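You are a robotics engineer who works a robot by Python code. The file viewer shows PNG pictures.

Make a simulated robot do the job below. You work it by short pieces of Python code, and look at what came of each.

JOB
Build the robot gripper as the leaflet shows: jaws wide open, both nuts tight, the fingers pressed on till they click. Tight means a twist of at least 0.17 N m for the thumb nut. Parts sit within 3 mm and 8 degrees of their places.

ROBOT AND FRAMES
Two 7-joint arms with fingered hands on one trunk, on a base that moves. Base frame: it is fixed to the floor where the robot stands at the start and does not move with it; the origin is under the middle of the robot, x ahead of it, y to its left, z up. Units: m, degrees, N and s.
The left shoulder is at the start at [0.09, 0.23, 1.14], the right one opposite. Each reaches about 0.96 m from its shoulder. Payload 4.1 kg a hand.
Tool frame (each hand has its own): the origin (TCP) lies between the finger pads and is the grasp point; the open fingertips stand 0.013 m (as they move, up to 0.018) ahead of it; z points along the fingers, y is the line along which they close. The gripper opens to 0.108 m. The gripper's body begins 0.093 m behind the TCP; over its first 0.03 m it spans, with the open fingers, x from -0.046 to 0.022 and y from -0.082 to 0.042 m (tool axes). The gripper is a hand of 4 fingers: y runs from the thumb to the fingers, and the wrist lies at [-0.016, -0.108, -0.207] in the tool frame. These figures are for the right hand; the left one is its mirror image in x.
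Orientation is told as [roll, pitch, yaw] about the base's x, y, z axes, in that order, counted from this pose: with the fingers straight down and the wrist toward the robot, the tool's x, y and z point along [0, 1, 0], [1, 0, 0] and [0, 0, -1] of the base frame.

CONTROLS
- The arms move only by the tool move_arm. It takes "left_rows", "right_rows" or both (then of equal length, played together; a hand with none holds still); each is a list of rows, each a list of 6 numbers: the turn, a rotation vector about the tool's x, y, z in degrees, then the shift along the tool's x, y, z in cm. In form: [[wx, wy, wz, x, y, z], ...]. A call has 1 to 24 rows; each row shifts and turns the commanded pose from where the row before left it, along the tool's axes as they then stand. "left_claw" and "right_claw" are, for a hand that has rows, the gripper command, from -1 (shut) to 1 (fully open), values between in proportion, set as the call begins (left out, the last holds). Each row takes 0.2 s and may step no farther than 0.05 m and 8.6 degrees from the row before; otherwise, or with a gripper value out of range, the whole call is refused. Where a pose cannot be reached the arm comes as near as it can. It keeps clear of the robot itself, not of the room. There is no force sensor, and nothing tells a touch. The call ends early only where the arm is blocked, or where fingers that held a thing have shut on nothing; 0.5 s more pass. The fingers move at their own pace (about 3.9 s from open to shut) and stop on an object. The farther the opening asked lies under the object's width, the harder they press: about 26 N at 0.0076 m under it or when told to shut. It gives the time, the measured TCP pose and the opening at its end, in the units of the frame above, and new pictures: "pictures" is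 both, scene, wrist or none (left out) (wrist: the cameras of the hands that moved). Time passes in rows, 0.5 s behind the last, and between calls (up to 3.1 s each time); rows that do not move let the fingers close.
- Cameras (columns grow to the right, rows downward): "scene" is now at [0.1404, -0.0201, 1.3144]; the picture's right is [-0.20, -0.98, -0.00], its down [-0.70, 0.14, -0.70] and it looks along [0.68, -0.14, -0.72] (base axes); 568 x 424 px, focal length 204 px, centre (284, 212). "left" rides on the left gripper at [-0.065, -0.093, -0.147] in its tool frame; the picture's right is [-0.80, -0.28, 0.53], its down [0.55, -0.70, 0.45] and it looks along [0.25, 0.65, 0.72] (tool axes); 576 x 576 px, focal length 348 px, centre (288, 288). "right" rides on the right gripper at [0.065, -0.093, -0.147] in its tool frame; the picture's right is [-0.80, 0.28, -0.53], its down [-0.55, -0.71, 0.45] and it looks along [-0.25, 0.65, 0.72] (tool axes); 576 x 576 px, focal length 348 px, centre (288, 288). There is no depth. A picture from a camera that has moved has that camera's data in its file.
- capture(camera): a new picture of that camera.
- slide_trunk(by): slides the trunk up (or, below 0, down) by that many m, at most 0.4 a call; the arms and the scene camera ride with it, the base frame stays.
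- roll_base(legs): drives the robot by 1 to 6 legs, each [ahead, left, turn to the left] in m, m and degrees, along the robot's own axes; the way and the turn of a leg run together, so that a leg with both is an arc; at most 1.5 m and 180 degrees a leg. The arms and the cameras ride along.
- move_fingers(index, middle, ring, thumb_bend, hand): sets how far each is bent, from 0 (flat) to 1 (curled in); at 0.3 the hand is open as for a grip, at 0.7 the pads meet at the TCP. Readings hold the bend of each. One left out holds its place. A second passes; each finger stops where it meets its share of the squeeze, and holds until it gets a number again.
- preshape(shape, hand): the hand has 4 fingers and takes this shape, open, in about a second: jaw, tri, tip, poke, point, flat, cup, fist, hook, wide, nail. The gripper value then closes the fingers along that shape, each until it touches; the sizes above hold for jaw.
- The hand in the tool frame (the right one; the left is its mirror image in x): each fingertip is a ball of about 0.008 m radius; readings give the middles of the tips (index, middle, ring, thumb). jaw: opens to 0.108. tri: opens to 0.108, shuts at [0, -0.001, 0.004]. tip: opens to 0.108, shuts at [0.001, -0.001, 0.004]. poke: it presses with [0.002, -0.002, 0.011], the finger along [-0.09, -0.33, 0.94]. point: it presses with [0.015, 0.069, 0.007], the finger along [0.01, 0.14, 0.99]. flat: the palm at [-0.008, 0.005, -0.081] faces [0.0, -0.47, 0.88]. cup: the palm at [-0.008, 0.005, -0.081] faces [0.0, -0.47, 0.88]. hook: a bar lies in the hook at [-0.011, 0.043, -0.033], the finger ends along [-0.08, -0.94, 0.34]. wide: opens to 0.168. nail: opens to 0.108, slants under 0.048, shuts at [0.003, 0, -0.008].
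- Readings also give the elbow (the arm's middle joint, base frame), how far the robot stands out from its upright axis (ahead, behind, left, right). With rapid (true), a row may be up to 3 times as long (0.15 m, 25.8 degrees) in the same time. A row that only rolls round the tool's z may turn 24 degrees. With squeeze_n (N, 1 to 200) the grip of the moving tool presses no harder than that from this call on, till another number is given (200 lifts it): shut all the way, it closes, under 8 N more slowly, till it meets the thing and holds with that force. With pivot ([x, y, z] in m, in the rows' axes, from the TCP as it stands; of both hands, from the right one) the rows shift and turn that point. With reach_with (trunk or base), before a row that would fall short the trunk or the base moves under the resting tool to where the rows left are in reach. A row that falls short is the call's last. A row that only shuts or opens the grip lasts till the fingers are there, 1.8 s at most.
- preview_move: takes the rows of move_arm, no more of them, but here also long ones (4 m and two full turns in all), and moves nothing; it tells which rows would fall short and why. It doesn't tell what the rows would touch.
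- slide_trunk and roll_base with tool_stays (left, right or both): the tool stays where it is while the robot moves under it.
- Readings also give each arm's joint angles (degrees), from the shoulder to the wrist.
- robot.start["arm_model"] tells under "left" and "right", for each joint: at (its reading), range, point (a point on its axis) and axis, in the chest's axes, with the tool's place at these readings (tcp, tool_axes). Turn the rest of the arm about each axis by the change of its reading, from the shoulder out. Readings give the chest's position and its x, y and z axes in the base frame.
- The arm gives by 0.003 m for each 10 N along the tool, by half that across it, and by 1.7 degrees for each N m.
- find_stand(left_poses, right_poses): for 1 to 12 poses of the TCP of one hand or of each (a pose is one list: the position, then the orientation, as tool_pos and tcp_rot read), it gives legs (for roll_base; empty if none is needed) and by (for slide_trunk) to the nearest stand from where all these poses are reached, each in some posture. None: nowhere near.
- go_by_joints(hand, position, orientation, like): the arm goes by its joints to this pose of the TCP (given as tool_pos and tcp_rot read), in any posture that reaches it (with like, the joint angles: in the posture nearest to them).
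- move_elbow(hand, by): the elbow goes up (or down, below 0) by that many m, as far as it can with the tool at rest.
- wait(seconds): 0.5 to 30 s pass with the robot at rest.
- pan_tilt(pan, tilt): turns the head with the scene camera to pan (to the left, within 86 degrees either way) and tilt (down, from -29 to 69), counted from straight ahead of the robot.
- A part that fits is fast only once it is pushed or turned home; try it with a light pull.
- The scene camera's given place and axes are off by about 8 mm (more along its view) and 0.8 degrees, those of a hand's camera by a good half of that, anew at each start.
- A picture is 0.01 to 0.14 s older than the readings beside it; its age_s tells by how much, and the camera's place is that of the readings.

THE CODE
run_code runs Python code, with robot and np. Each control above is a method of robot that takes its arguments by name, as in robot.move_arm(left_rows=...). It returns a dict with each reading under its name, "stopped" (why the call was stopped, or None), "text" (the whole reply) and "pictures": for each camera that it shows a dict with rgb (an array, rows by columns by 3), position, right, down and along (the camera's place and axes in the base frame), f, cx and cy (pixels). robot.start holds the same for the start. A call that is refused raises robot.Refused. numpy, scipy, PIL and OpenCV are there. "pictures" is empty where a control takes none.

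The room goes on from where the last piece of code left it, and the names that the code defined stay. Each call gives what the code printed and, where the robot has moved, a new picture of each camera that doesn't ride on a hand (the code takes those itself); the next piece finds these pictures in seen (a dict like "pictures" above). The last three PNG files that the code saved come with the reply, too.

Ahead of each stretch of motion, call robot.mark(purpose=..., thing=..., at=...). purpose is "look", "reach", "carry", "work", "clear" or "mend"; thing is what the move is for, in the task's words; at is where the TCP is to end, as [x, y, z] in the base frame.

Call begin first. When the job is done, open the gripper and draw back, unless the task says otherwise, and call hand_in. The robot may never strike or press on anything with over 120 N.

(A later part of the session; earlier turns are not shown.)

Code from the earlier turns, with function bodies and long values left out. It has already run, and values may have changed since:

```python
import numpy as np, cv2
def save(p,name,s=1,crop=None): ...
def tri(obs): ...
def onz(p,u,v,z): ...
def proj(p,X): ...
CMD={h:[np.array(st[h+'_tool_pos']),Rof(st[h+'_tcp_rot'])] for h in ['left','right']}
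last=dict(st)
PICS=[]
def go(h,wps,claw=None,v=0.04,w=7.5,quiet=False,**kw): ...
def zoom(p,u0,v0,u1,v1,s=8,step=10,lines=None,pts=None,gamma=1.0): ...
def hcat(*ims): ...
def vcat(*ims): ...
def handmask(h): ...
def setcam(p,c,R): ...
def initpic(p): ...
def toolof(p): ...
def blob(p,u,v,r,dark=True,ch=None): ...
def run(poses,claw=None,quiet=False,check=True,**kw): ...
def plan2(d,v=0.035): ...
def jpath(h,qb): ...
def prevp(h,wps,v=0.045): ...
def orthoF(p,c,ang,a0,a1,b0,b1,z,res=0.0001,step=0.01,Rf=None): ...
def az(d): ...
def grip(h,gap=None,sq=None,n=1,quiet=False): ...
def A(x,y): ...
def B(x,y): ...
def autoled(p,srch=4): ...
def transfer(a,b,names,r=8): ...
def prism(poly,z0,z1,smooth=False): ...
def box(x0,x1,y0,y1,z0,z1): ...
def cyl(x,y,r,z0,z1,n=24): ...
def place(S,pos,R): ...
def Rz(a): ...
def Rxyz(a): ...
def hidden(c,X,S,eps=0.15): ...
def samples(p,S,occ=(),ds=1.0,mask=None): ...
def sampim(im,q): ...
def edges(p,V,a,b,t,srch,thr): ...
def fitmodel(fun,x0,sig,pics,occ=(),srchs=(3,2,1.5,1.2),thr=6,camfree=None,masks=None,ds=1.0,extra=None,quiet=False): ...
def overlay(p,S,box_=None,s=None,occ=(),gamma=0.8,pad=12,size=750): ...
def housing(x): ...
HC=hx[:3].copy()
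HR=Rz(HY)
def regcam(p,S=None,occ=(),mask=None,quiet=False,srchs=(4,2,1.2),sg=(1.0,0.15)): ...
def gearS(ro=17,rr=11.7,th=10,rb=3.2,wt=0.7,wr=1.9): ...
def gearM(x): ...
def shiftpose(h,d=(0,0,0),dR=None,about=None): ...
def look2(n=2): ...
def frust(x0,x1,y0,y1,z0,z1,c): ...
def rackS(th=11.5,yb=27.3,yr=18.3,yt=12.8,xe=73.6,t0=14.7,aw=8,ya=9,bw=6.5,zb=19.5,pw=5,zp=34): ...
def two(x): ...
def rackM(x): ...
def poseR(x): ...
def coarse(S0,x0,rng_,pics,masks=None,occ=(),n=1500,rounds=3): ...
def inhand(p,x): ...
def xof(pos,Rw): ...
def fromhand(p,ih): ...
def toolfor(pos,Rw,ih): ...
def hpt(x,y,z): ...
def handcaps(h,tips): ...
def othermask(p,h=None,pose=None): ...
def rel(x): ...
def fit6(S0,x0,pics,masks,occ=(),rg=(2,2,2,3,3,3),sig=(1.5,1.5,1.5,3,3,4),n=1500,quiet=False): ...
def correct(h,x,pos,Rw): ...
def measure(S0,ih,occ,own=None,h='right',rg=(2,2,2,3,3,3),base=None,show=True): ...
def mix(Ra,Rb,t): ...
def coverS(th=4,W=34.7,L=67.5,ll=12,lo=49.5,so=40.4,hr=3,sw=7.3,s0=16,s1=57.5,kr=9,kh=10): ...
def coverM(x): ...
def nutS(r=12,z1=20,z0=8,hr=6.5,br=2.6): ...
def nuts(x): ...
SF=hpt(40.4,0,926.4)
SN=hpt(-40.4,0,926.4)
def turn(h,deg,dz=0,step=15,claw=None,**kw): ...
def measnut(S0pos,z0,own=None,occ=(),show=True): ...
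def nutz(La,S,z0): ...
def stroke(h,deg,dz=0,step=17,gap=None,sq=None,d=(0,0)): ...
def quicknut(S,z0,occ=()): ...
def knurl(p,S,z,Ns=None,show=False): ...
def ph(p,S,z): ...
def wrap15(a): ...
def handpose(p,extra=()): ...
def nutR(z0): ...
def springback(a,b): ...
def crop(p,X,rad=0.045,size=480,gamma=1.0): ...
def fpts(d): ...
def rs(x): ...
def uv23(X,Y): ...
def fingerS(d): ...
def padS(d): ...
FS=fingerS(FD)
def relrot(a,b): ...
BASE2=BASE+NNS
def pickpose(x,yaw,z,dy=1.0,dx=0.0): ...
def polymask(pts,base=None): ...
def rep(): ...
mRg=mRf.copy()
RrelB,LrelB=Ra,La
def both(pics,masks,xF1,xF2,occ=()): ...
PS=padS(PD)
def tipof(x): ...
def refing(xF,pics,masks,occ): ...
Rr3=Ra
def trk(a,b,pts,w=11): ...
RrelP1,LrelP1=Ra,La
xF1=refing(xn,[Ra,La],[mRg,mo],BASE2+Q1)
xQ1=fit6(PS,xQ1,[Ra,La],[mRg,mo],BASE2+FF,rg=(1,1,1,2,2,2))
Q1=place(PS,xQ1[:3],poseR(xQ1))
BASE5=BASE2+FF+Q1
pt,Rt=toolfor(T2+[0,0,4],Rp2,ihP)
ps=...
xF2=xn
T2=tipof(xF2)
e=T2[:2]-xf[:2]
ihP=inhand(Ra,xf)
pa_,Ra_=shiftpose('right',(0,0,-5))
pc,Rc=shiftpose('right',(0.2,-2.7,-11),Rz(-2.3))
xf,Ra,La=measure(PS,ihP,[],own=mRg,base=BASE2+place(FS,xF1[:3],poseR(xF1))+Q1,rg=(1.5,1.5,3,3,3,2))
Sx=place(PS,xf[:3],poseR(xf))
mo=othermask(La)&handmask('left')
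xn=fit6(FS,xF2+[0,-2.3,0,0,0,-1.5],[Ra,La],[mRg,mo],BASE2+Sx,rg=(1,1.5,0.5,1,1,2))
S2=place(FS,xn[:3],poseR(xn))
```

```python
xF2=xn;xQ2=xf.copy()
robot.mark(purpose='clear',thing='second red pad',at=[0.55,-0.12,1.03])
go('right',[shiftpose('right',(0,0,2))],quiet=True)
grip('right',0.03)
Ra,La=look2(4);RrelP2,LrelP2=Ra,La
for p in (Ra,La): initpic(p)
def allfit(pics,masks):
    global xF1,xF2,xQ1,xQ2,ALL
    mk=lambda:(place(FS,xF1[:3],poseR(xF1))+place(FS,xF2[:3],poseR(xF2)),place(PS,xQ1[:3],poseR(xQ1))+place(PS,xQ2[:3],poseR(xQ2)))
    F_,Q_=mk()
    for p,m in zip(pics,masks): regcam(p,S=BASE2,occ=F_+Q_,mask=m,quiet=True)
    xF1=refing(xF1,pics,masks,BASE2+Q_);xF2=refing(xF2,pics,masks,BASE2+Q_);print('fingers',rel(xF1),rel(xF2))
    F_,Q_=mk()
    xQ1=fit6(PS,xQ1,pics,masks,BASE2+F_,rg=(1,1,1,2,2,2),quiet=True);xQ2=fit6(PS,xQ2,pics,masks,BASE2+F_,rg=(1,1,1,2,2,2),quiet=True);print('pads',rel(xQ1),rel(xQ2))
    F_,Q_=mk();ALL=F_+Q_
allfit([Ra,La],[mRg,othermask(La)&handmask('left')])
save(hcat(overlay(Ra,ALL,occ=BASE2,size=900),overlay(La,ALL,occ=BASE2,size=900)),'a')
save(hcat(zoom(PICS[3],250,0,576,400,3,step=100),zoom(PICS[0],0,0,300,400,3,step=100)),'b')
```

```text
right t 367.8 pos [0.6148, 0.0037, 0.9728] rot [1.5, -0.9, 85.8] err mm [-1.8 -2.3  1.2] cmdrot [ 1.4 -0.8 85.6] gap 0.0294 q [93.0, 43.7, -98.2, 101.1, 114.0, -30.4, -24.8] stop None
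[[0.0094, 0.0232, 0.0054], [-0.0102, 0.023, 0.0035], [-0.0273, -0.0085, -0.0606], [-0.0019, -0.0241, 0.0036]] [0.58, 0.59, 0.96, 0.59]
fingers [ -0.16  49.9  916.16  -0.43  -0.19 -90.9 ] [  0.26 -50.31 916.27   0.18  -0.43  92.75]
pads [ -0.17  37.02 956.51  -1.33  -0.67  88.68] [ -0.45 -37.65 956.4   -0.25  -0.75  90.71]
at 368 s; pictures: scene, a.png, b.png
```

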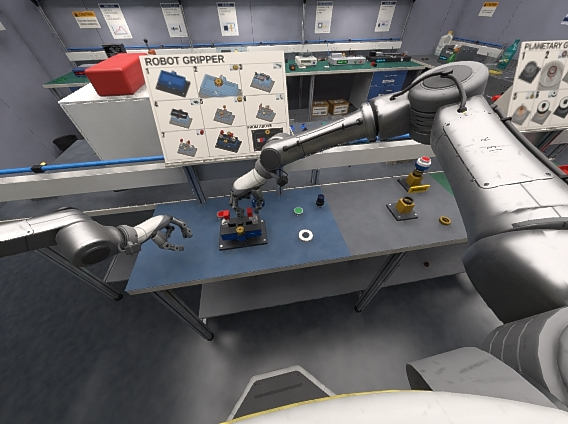

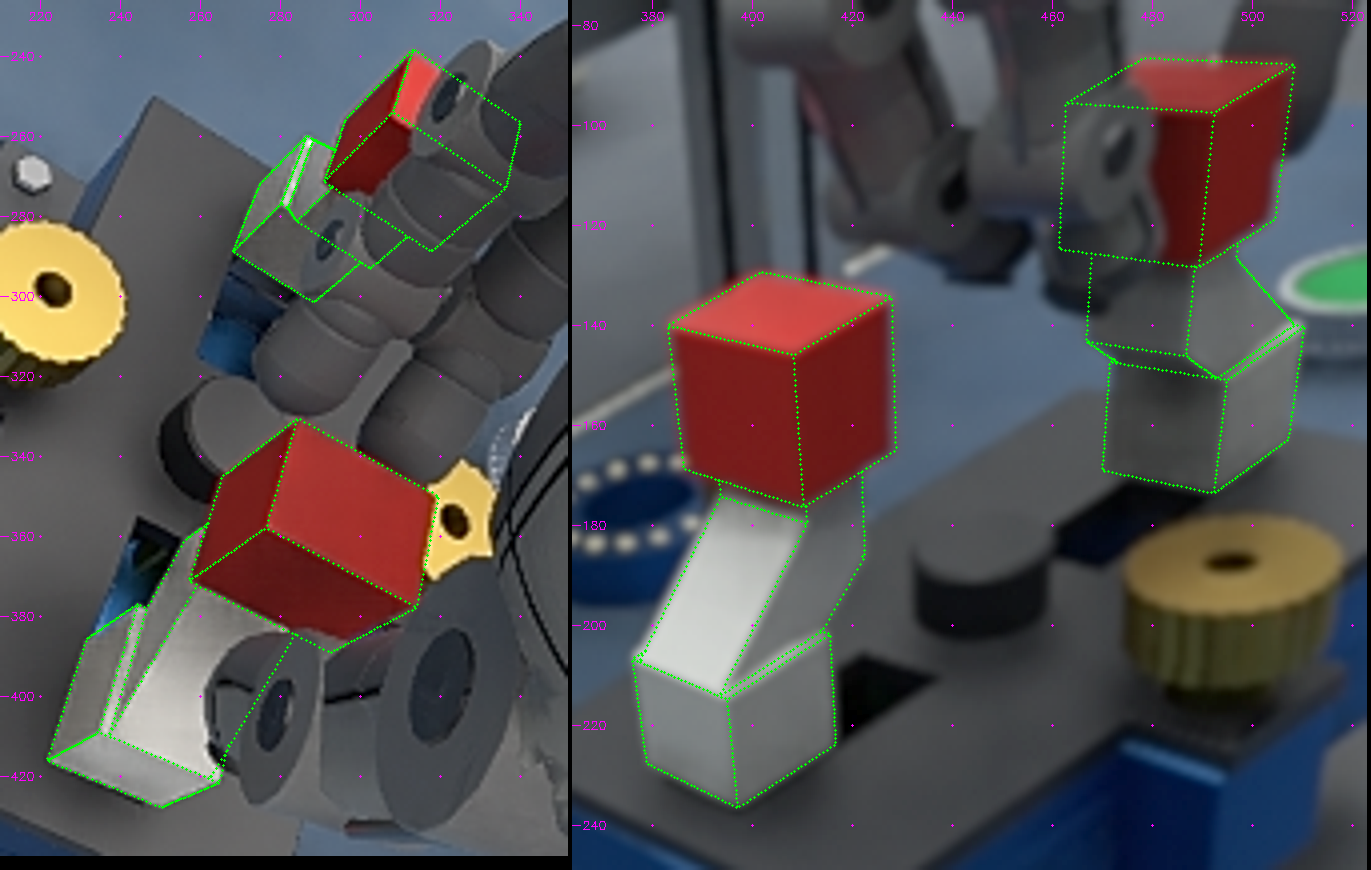

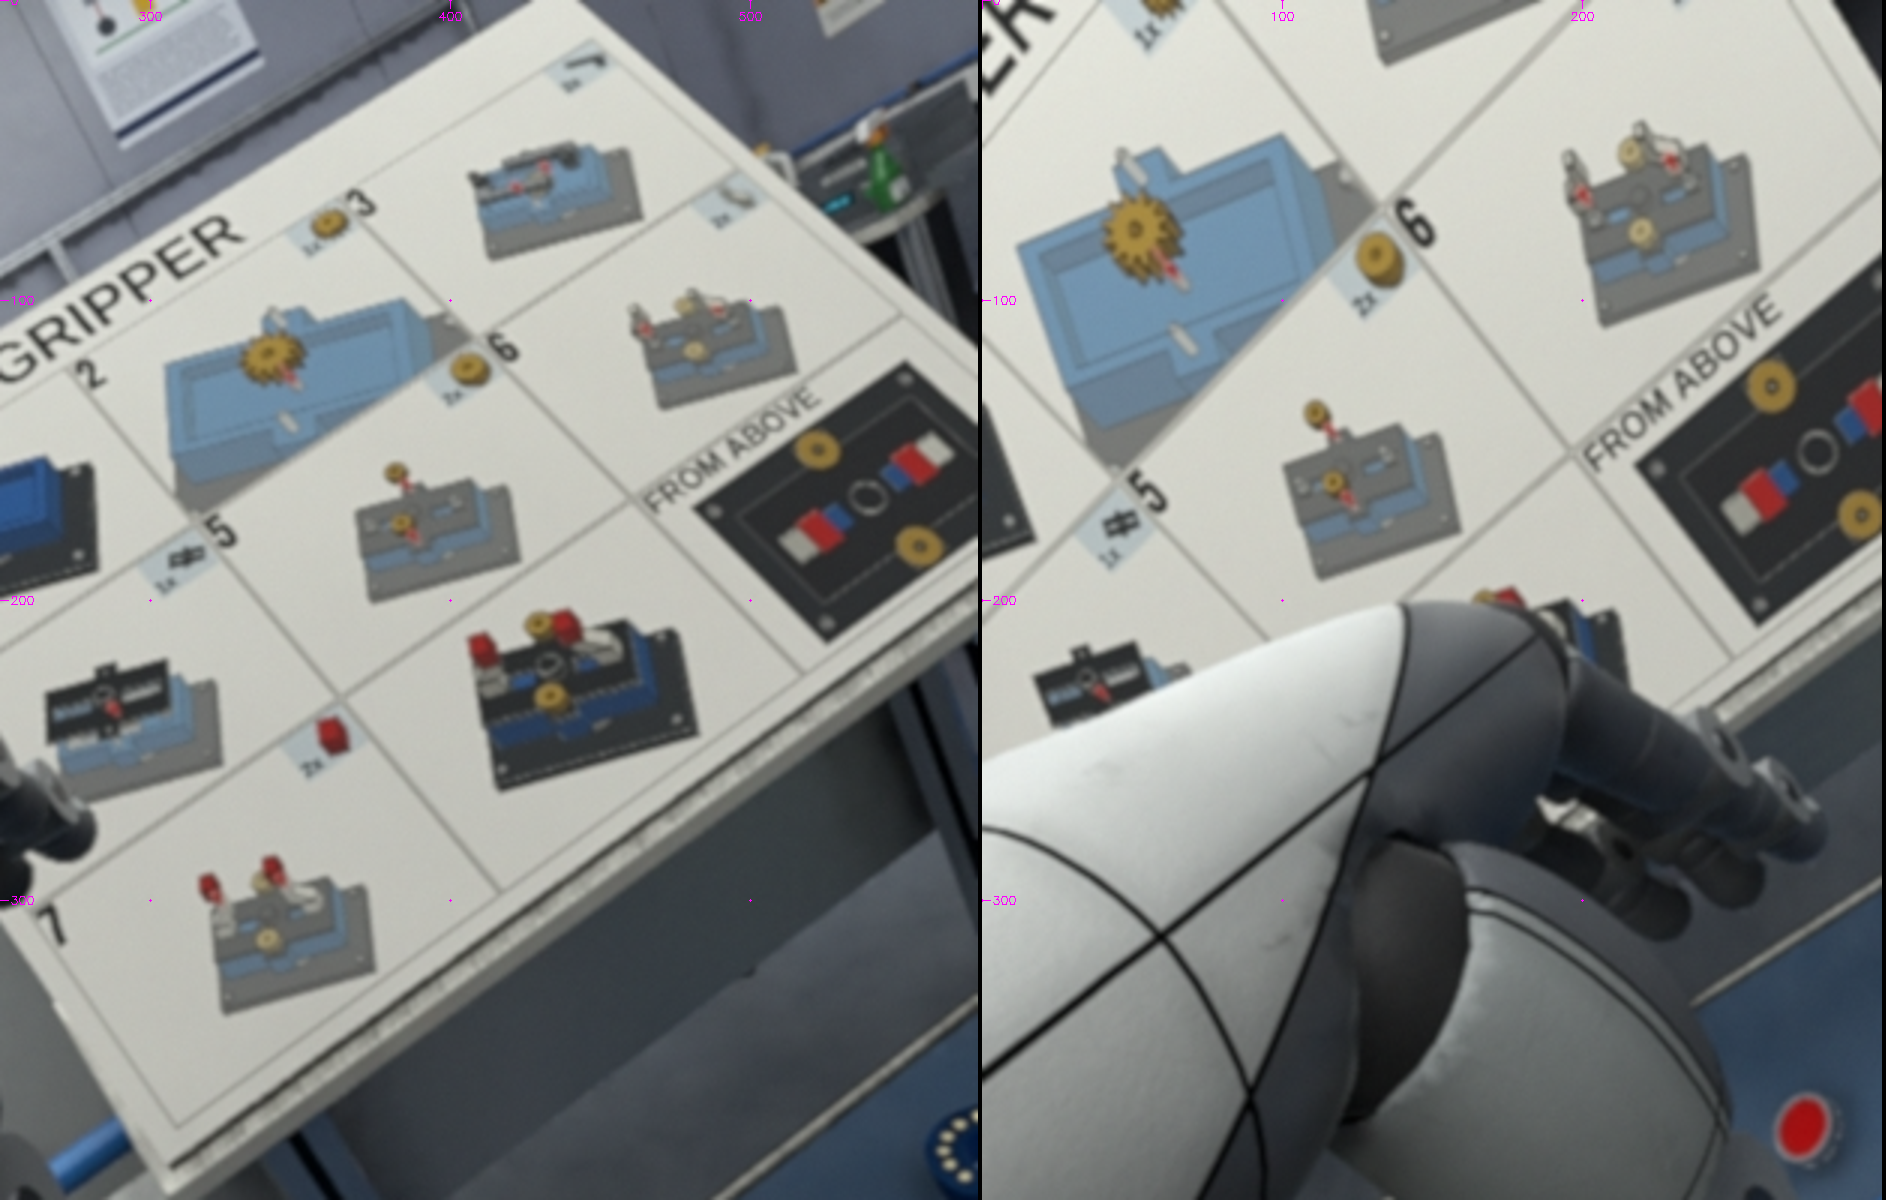

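```python
# real bolts
def bolt(p,u,v): return blob(p,u,v,8)
o=[(PICS[138],)+tuple(blob(PICS[138],17.5,417,14))]
Rb=[p for p in PICS if p['cam']=='right' and abs(p['meas'][0][2]-0.9979)<1e-4][-1]
print(Rb['id'],blob(Rb,173,346,9))
try:
    X=tri(o+[(Rb,)+tuple(blob(Rb,173,346,9))]);print(X)
except Exception as e: print(e)
p=PICS[3]
src=np.array([(818,449),(920,546),(868,496),(714,512),(905,378),(826,624)],float)/3+[250,0]
save(zoom(p,470,110,576,225,10),'a');save(zoom(PICS[0],210,80,320,220,8),'b')
```

```text
174 (np.float64(170.76657292486408), np.float64(349.51282291987076))
(array([0.575 , 0.1164, 0.8572]), array([0.0002, 0.0002]))
at 368 s; pictures: a.png, b.png
```

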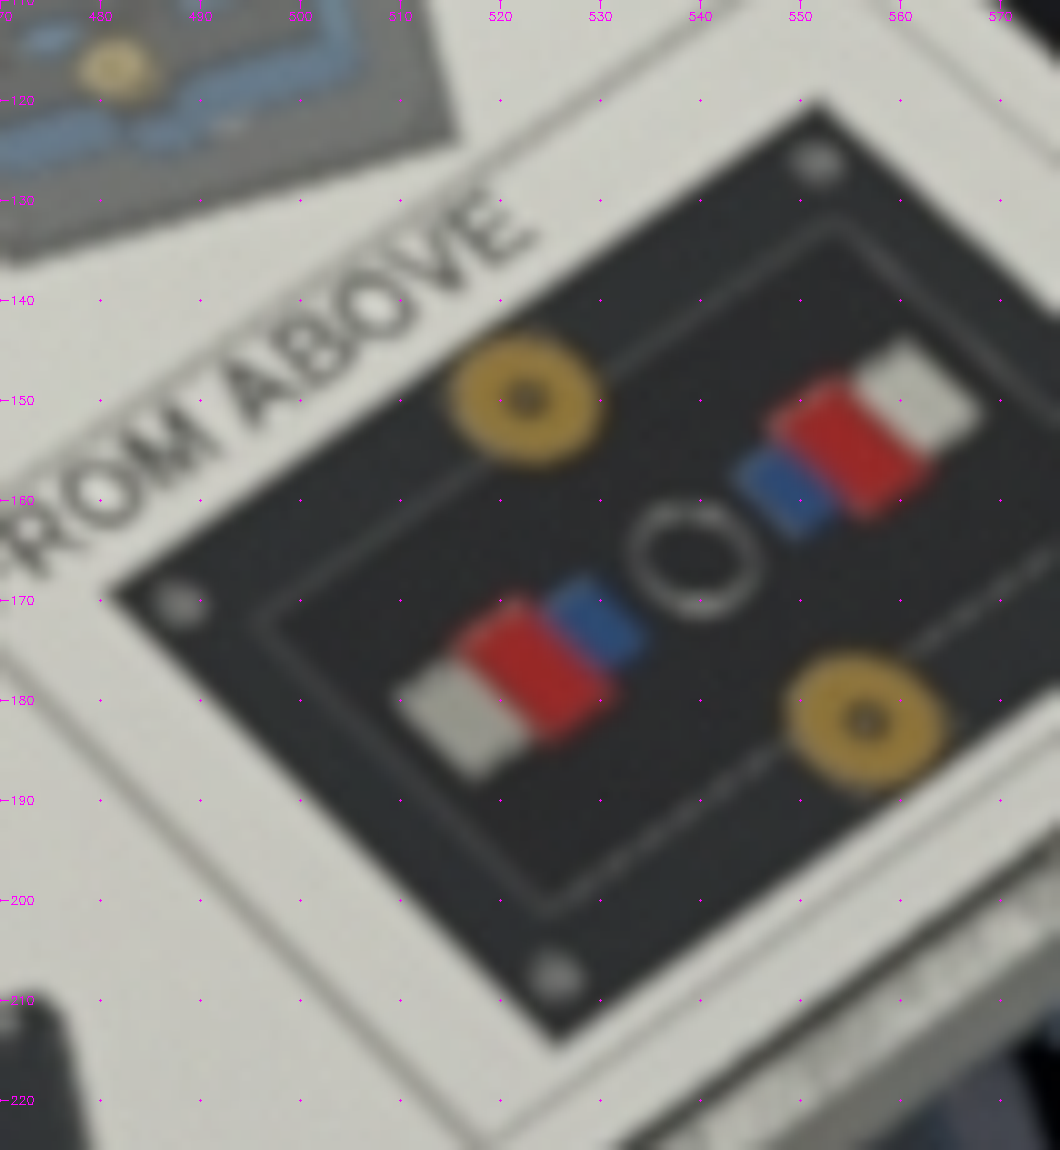

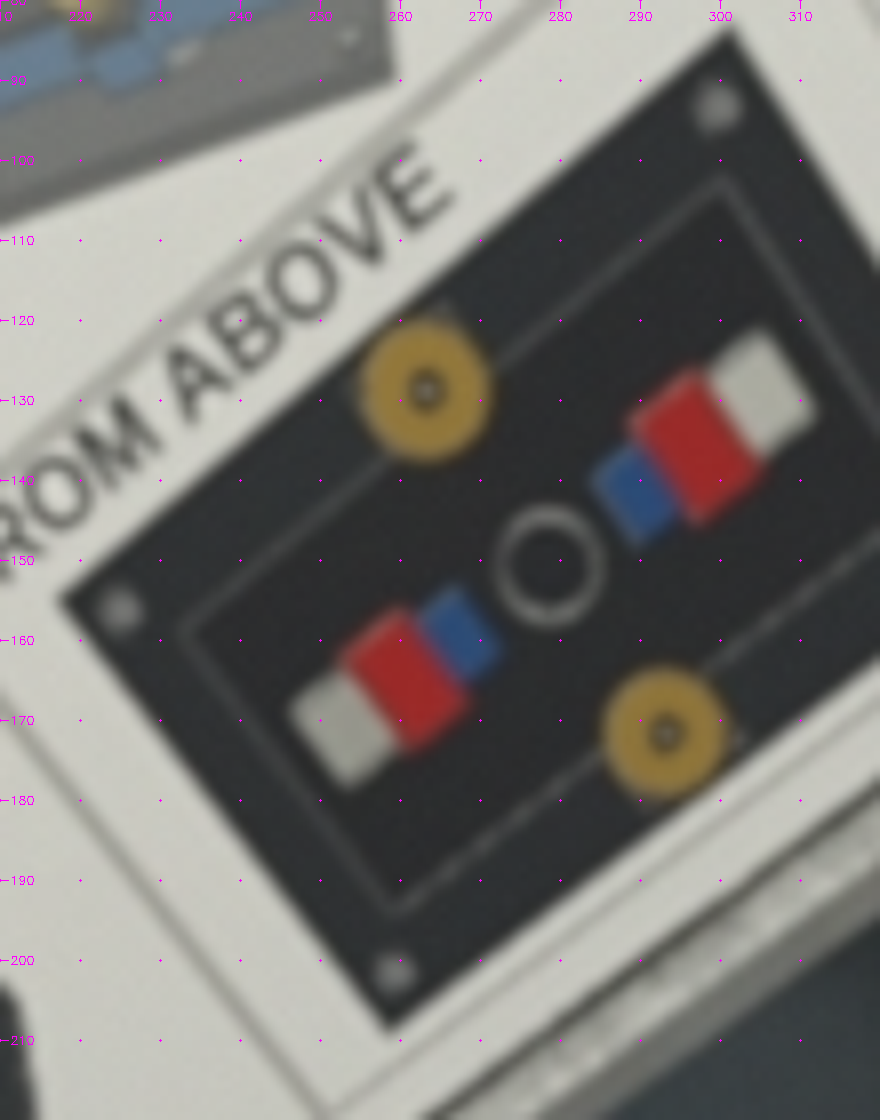

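```python
V=np.vstack([s['V'] for s in BASE2 if abs(s['V'][:,2].max()-914)<0.8]);Vl=(V-np.r_[HC[:2],0])@HR
Lc=(Vl[:,1].max()-Vl[:,1].min())/2;m=np.abs(Vl[:,1])>50;Wc=(Vl[m,0].max()-Vl[m,0].min())/2;print(Lc,Wc)
src=np.array([(179,632),(722,178),(395,914),(426,391),(667,734),(549,566)],float);dst=np.array([(Wc,Lc),(Wc,-Lc),(-Wc,Lc),(40.4,0),(-40.4,0),(0,0)])
Hm,_=cv2.findHomography(src,dst);f=lambda q:cv2.perspectiveTransform(np.array(q,float)[None],Hm)[0].round(1)
print(f(src)-dst);print(f([(398,606),(469,705),(411,753),(339,656)]),f([(693,368),(763,472),(698,526),(627,421)]),f([(289,712),(348,790),(762,328),(819,410)]),f([(120,610),(718,107),(394,973)]))
```

```text
68.17607955007443 35.65209387899866
[[-0.1521  0.0239]
 [-0.0521 -0.0239]
 [ 0.0521 -0.0761]
 [ 0.1    -0.1   ]
 [-0.1     0.    ]
 [ 0.1    -0.    ]]
[[ 12.5  29.2]
 [-11.4  29.4]
 [-11.7  44.9]
 [ 12.2  44.9]] [[ 12.2 -44.5]
 [-11.5 -44.6]
 [-11.8 -28.5]
 [ 12.3 -28.5]] [[  9.9  60.1]
 [ -9.6  60.1]
 [  9.8 -59.3]
 [ -8.9 -59.9]] [[ 46.   75.2]
 [ 45.7 -74.4]
 [-45.3  76.1]]
at 368 s; pictures: none, as the robot has not moved
```

```python
p0,R0_=CMD['right'];pl,Rl=CMD['left']
robot.mark(purpose='clear',thing='robot gripper',at=[0.53,-0.14,1.04])
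P=plan2({'right':[(np.r_[p0[:2],1.008],R0_,0.02),(np.r_[0.60,-0.025,1.028],[0,0,80]),(np.r_[0.53,-0.14,1.04],[0,0,55])],'left':[(np.r_[0.515,0.27,0.985],Rl)]})
print({h:len(v) for h,v in P.items()})
run(P,{'right':1,'left':1})
Ra,La=look2(4)
for p in (Ra,La): initpic(p)
save(hcat(Ra['rgb'],La['rgb']),'a',1.6)
allfit([Ra,La],[handmask('right'),handmask('left')])
save(hcat(overlay(Ra,ALL+BASE2,size=900),overlay(La,ALL+BASE2,size=900)),'b')
```

```text
{'right': 8, 'left': 8}
right t 370.6 pos [0.5291, -0.1415, 1.0383] rot [0.3, 0.2, 55.0] err mm [-0.9 -1.5 -1.7] cmdrot [ 0.  0. 55.] gap 0.1064 q [101.4, 73.4, -114.8, 135.6, 56.4, -26.4, 46.5] stop None
left t 370.6 pos [0.5129, 0.2703, 0.9847] rot [-20.1, -10.1, -19.0] err mm [-2.1  0.3 -0.3] cmdrot [-20. -10. -19.] gap 0.1054 q [66.8, 93.1, -94.2, 117.1, -84.3, 7.0, -164.4] stop None
fingers [ -0.04  50.   916.06  -0.18  -0.12 -90.88] [  0.32 -50.54 916.28   0.04  -0.26  92.86]
pads [  0.34  37.45 956.1    0.63  -0.86  87.99] [ -0.08 -37.87 956.4   -0.62  -0.75  90.41]
at 371 s; pictures: scene, a.png, b.png
```

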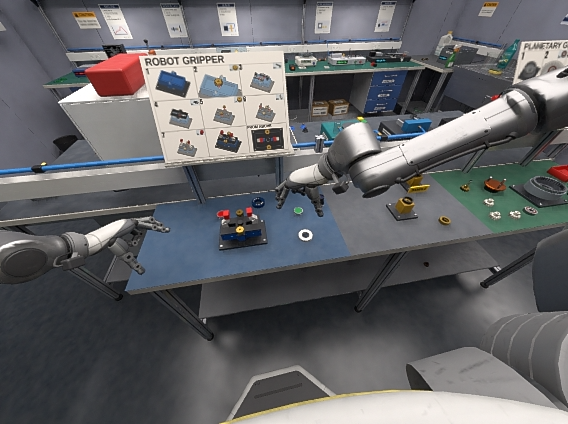

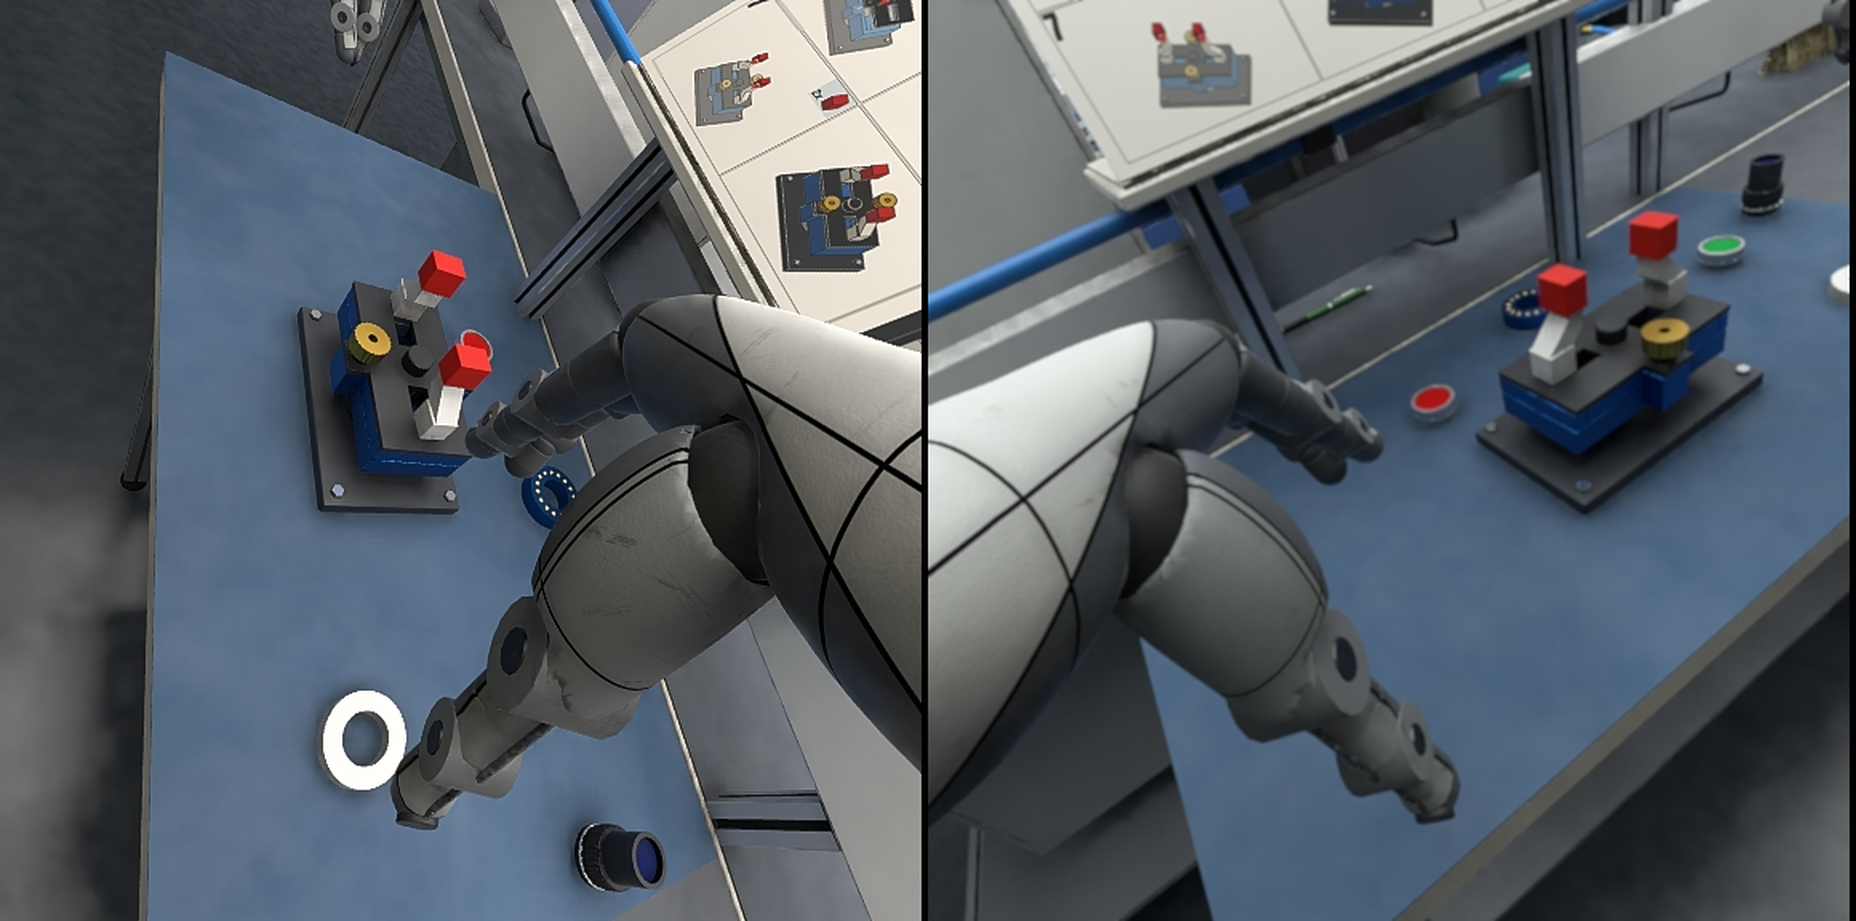

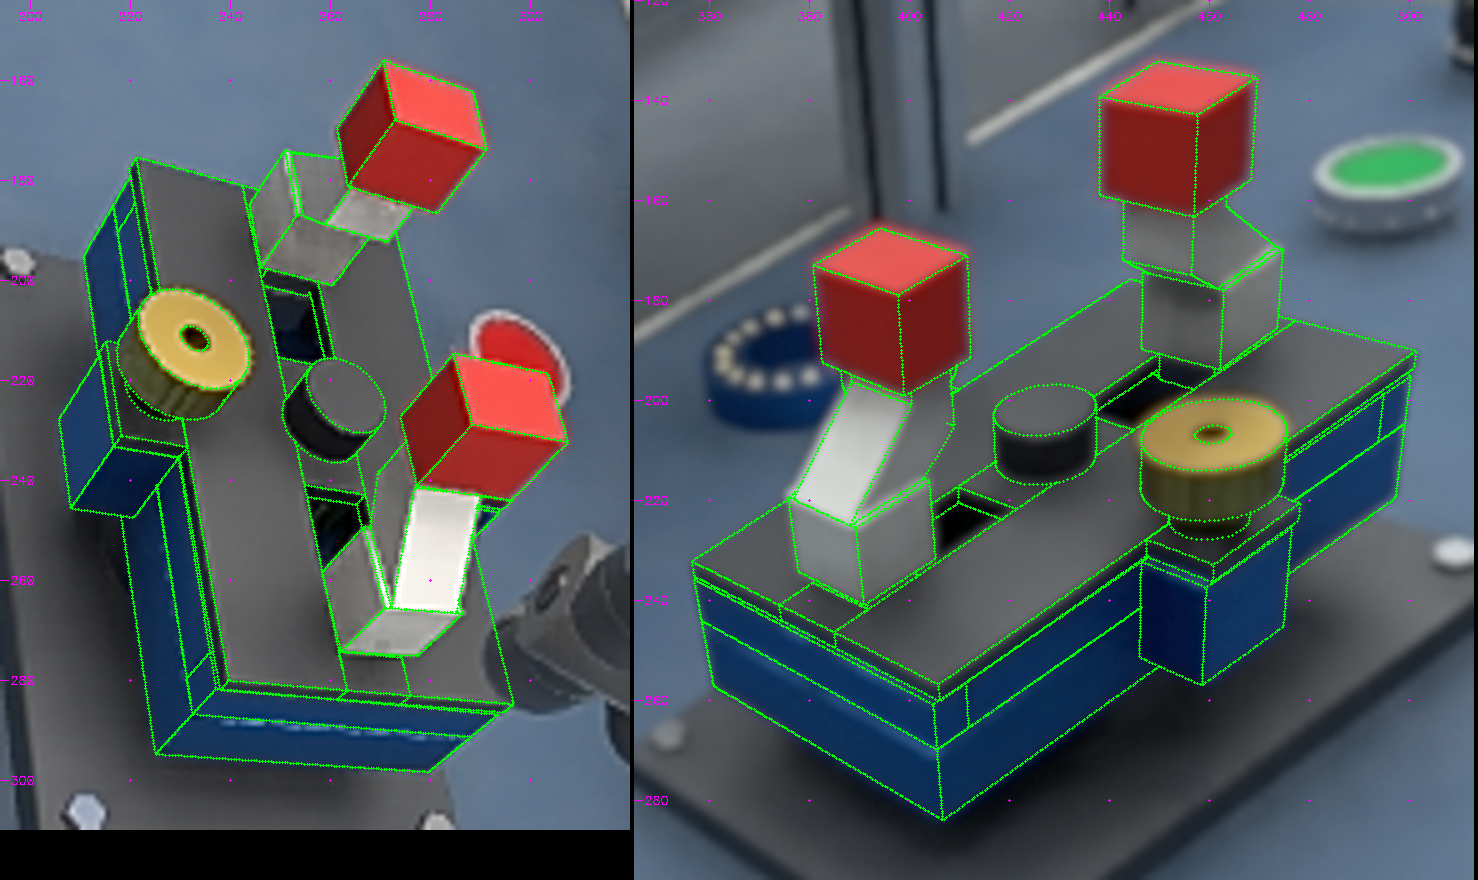

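```python
for p in [PICS[129],PICS[131],PICS[138],RrelB,Rb,Rr3,RrelP1,RrelP2]:
    o=[]
    for S_ in (SF,SN):
        try: o.append([float(v) for v in ph(p,S_,914)[:2]])
        except Exception as e: o.append(None)
    print(p['id'],o)
sc=robot.capture(camera='scene')['pictures']['scene'];save(zoom(sc,190,170,470,280,6,step=50),'a')
```

```text
129 [[3.4, 0.103], [-2.3, 0.107]]
131 [[2.9, 0.119], [-2.0, 0.008]]
138 [[2.2, 0.056], [-2.7, 0.051]]
169 [[2.8, 0.094], [-2.6, 0.089]]
174 [[3.0, 0.107], [-2.3, 0.067]]
186 [[3.2, 0.104], [-2.7, 0.064]]
192 [[3.1, 0.109], [-2.4, 0.083]]
205 [[1.2, 0.081], [-2.7, 0.106]]
at 371 s; pictures: a.png
```

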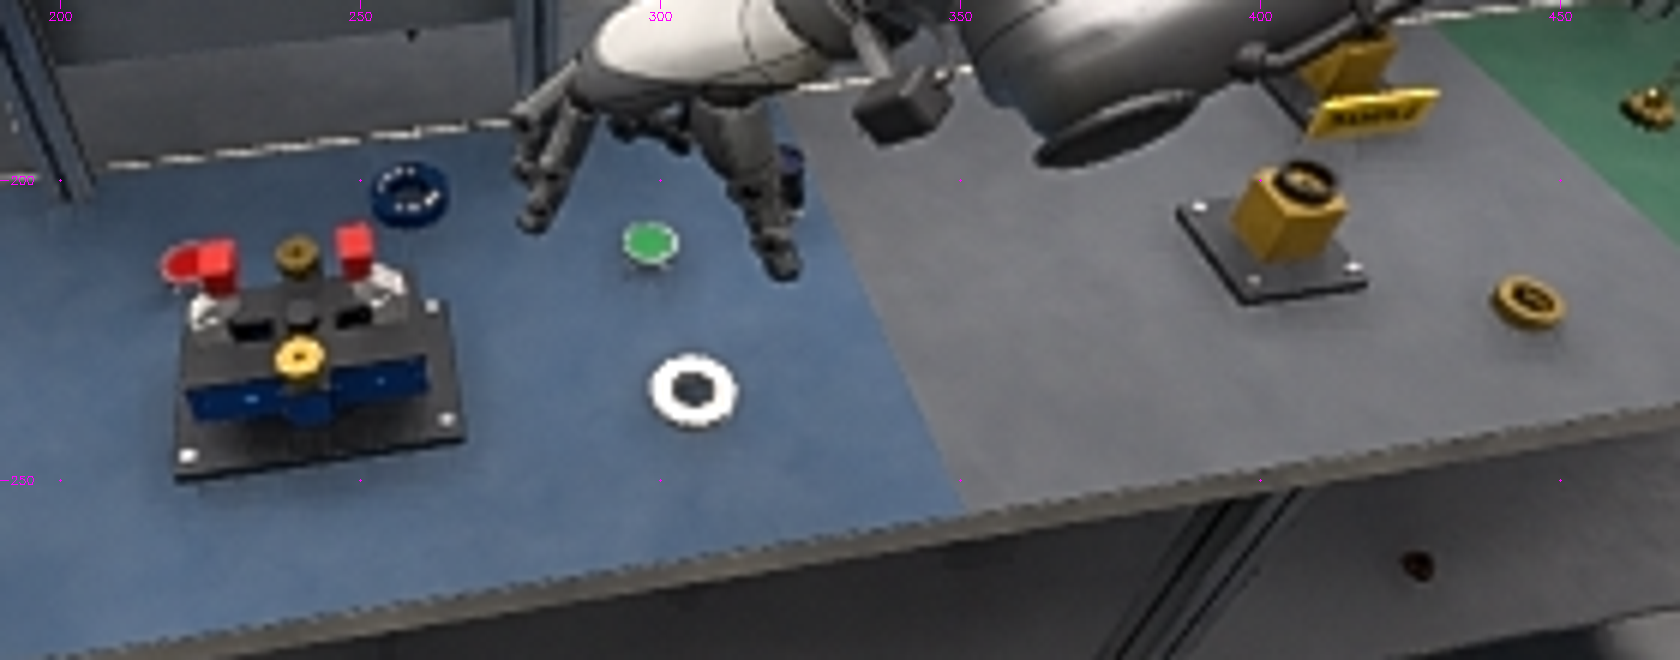

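```python
s0=robot.start['pictures'].get('scene');print([ (p['id'],np.round(p['position'],3)) for p in PICS if p['cam']=='scene'],sc['position'],None if s0 is None else s0['position'])
ims=[]
for p in [s0 or PICS[2],PICS[4],sc]:
    pts=[proj(p,onz(sc,426.3,264.3,z)) for z in (0.0,0.1,0.2,0.3,0.4,0.5,0.6,0.7)]
    ims.append(zoom(p,330,150,568,310,4,step=50,pts=pts if p is not sc else None))
save(vcat(hcat(ims[0],ims[1]),hcat(ims[2],ims[2]*0)),'a')
```

```text
[(2, array([ 0.14 , -0.02 ,  1.314])), (4, array([ 0.14 , -0.018,  1.315]))] [ 0.1415 -0.0165  1.4543] [ 0.1404 -0.0201  1.3144]
at 371 s; pictures: a.png
```

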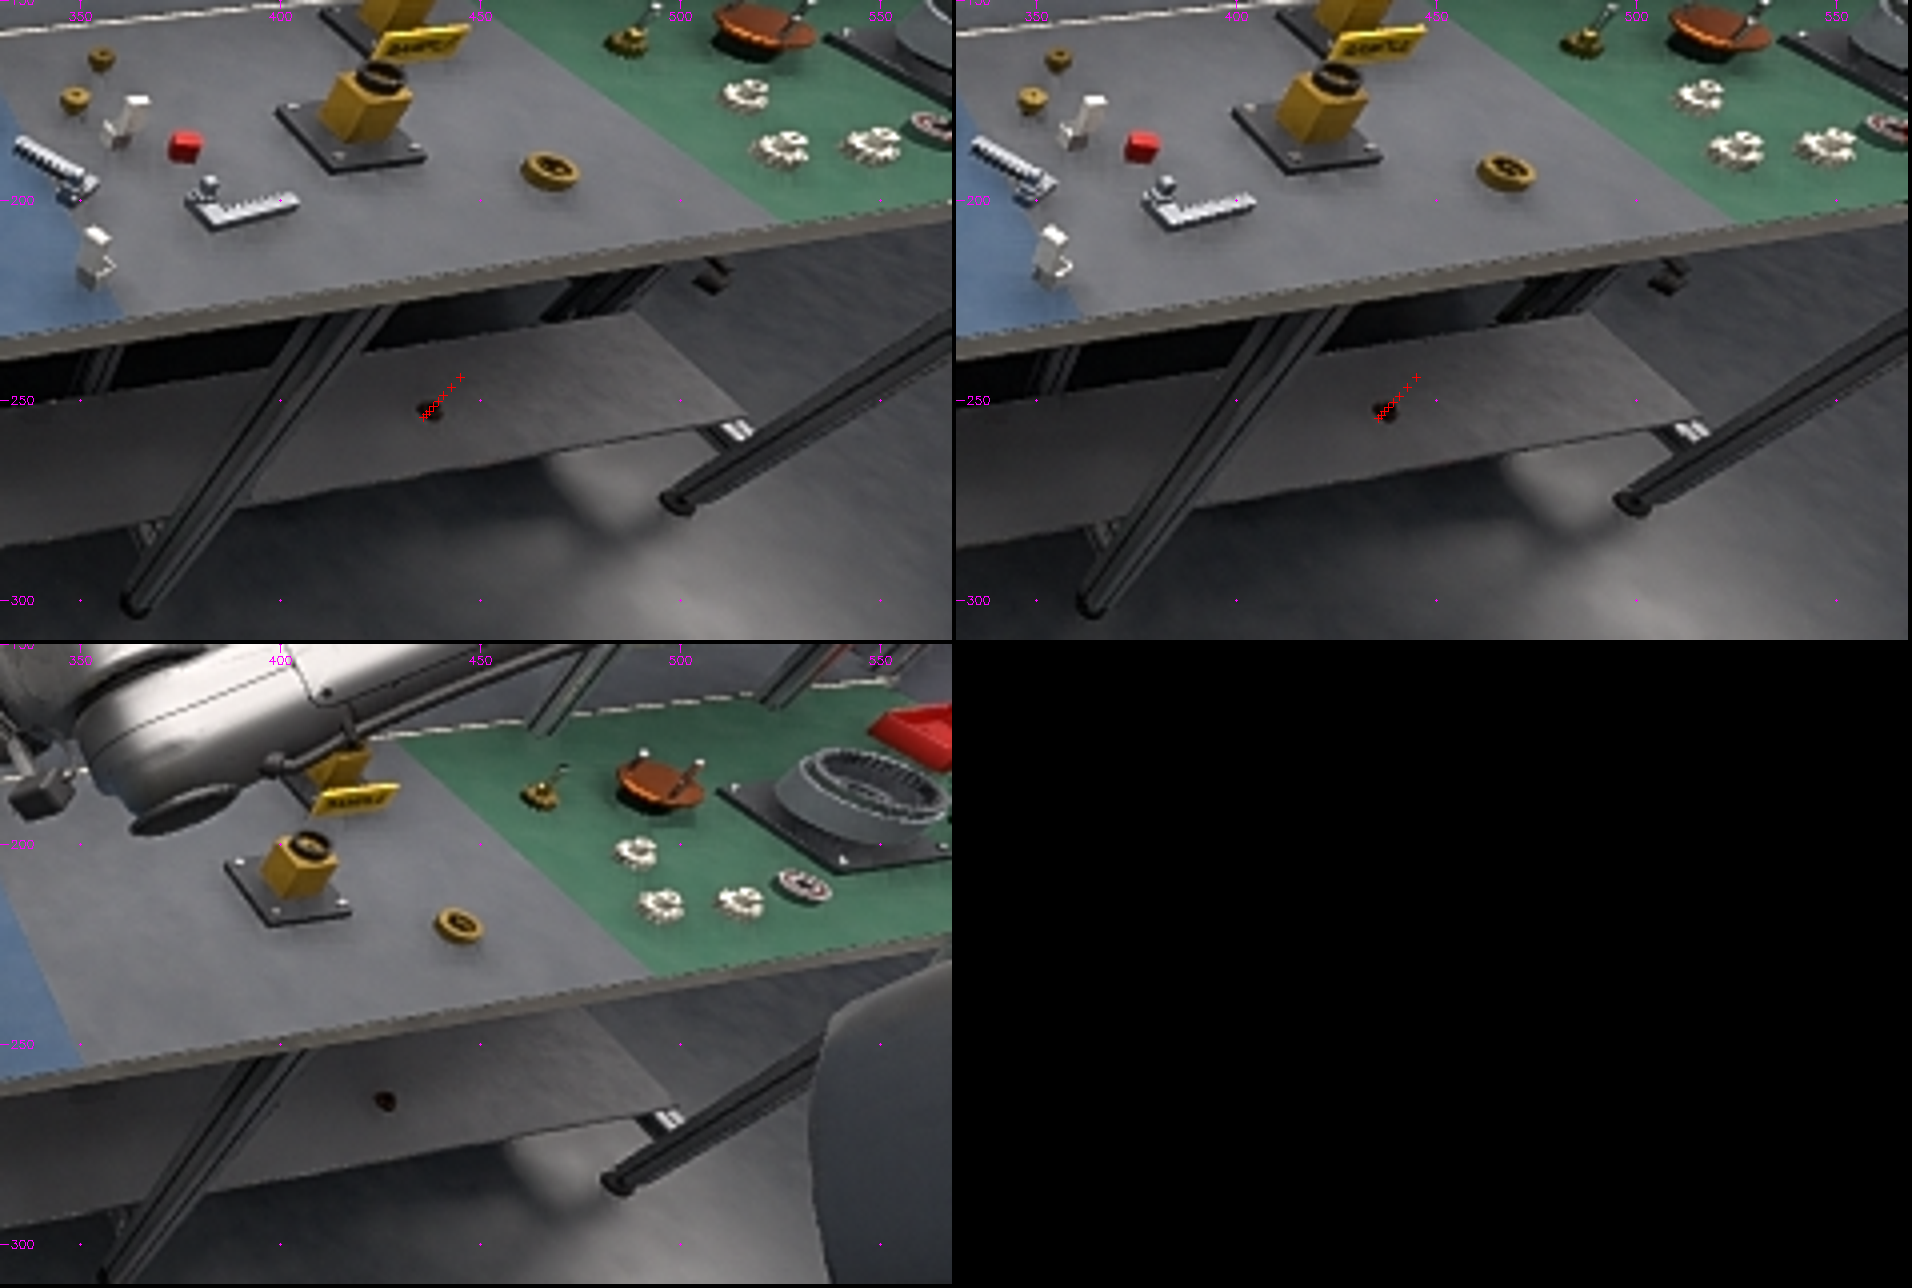

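Request:
hand_in()

```text
Handed in.
```

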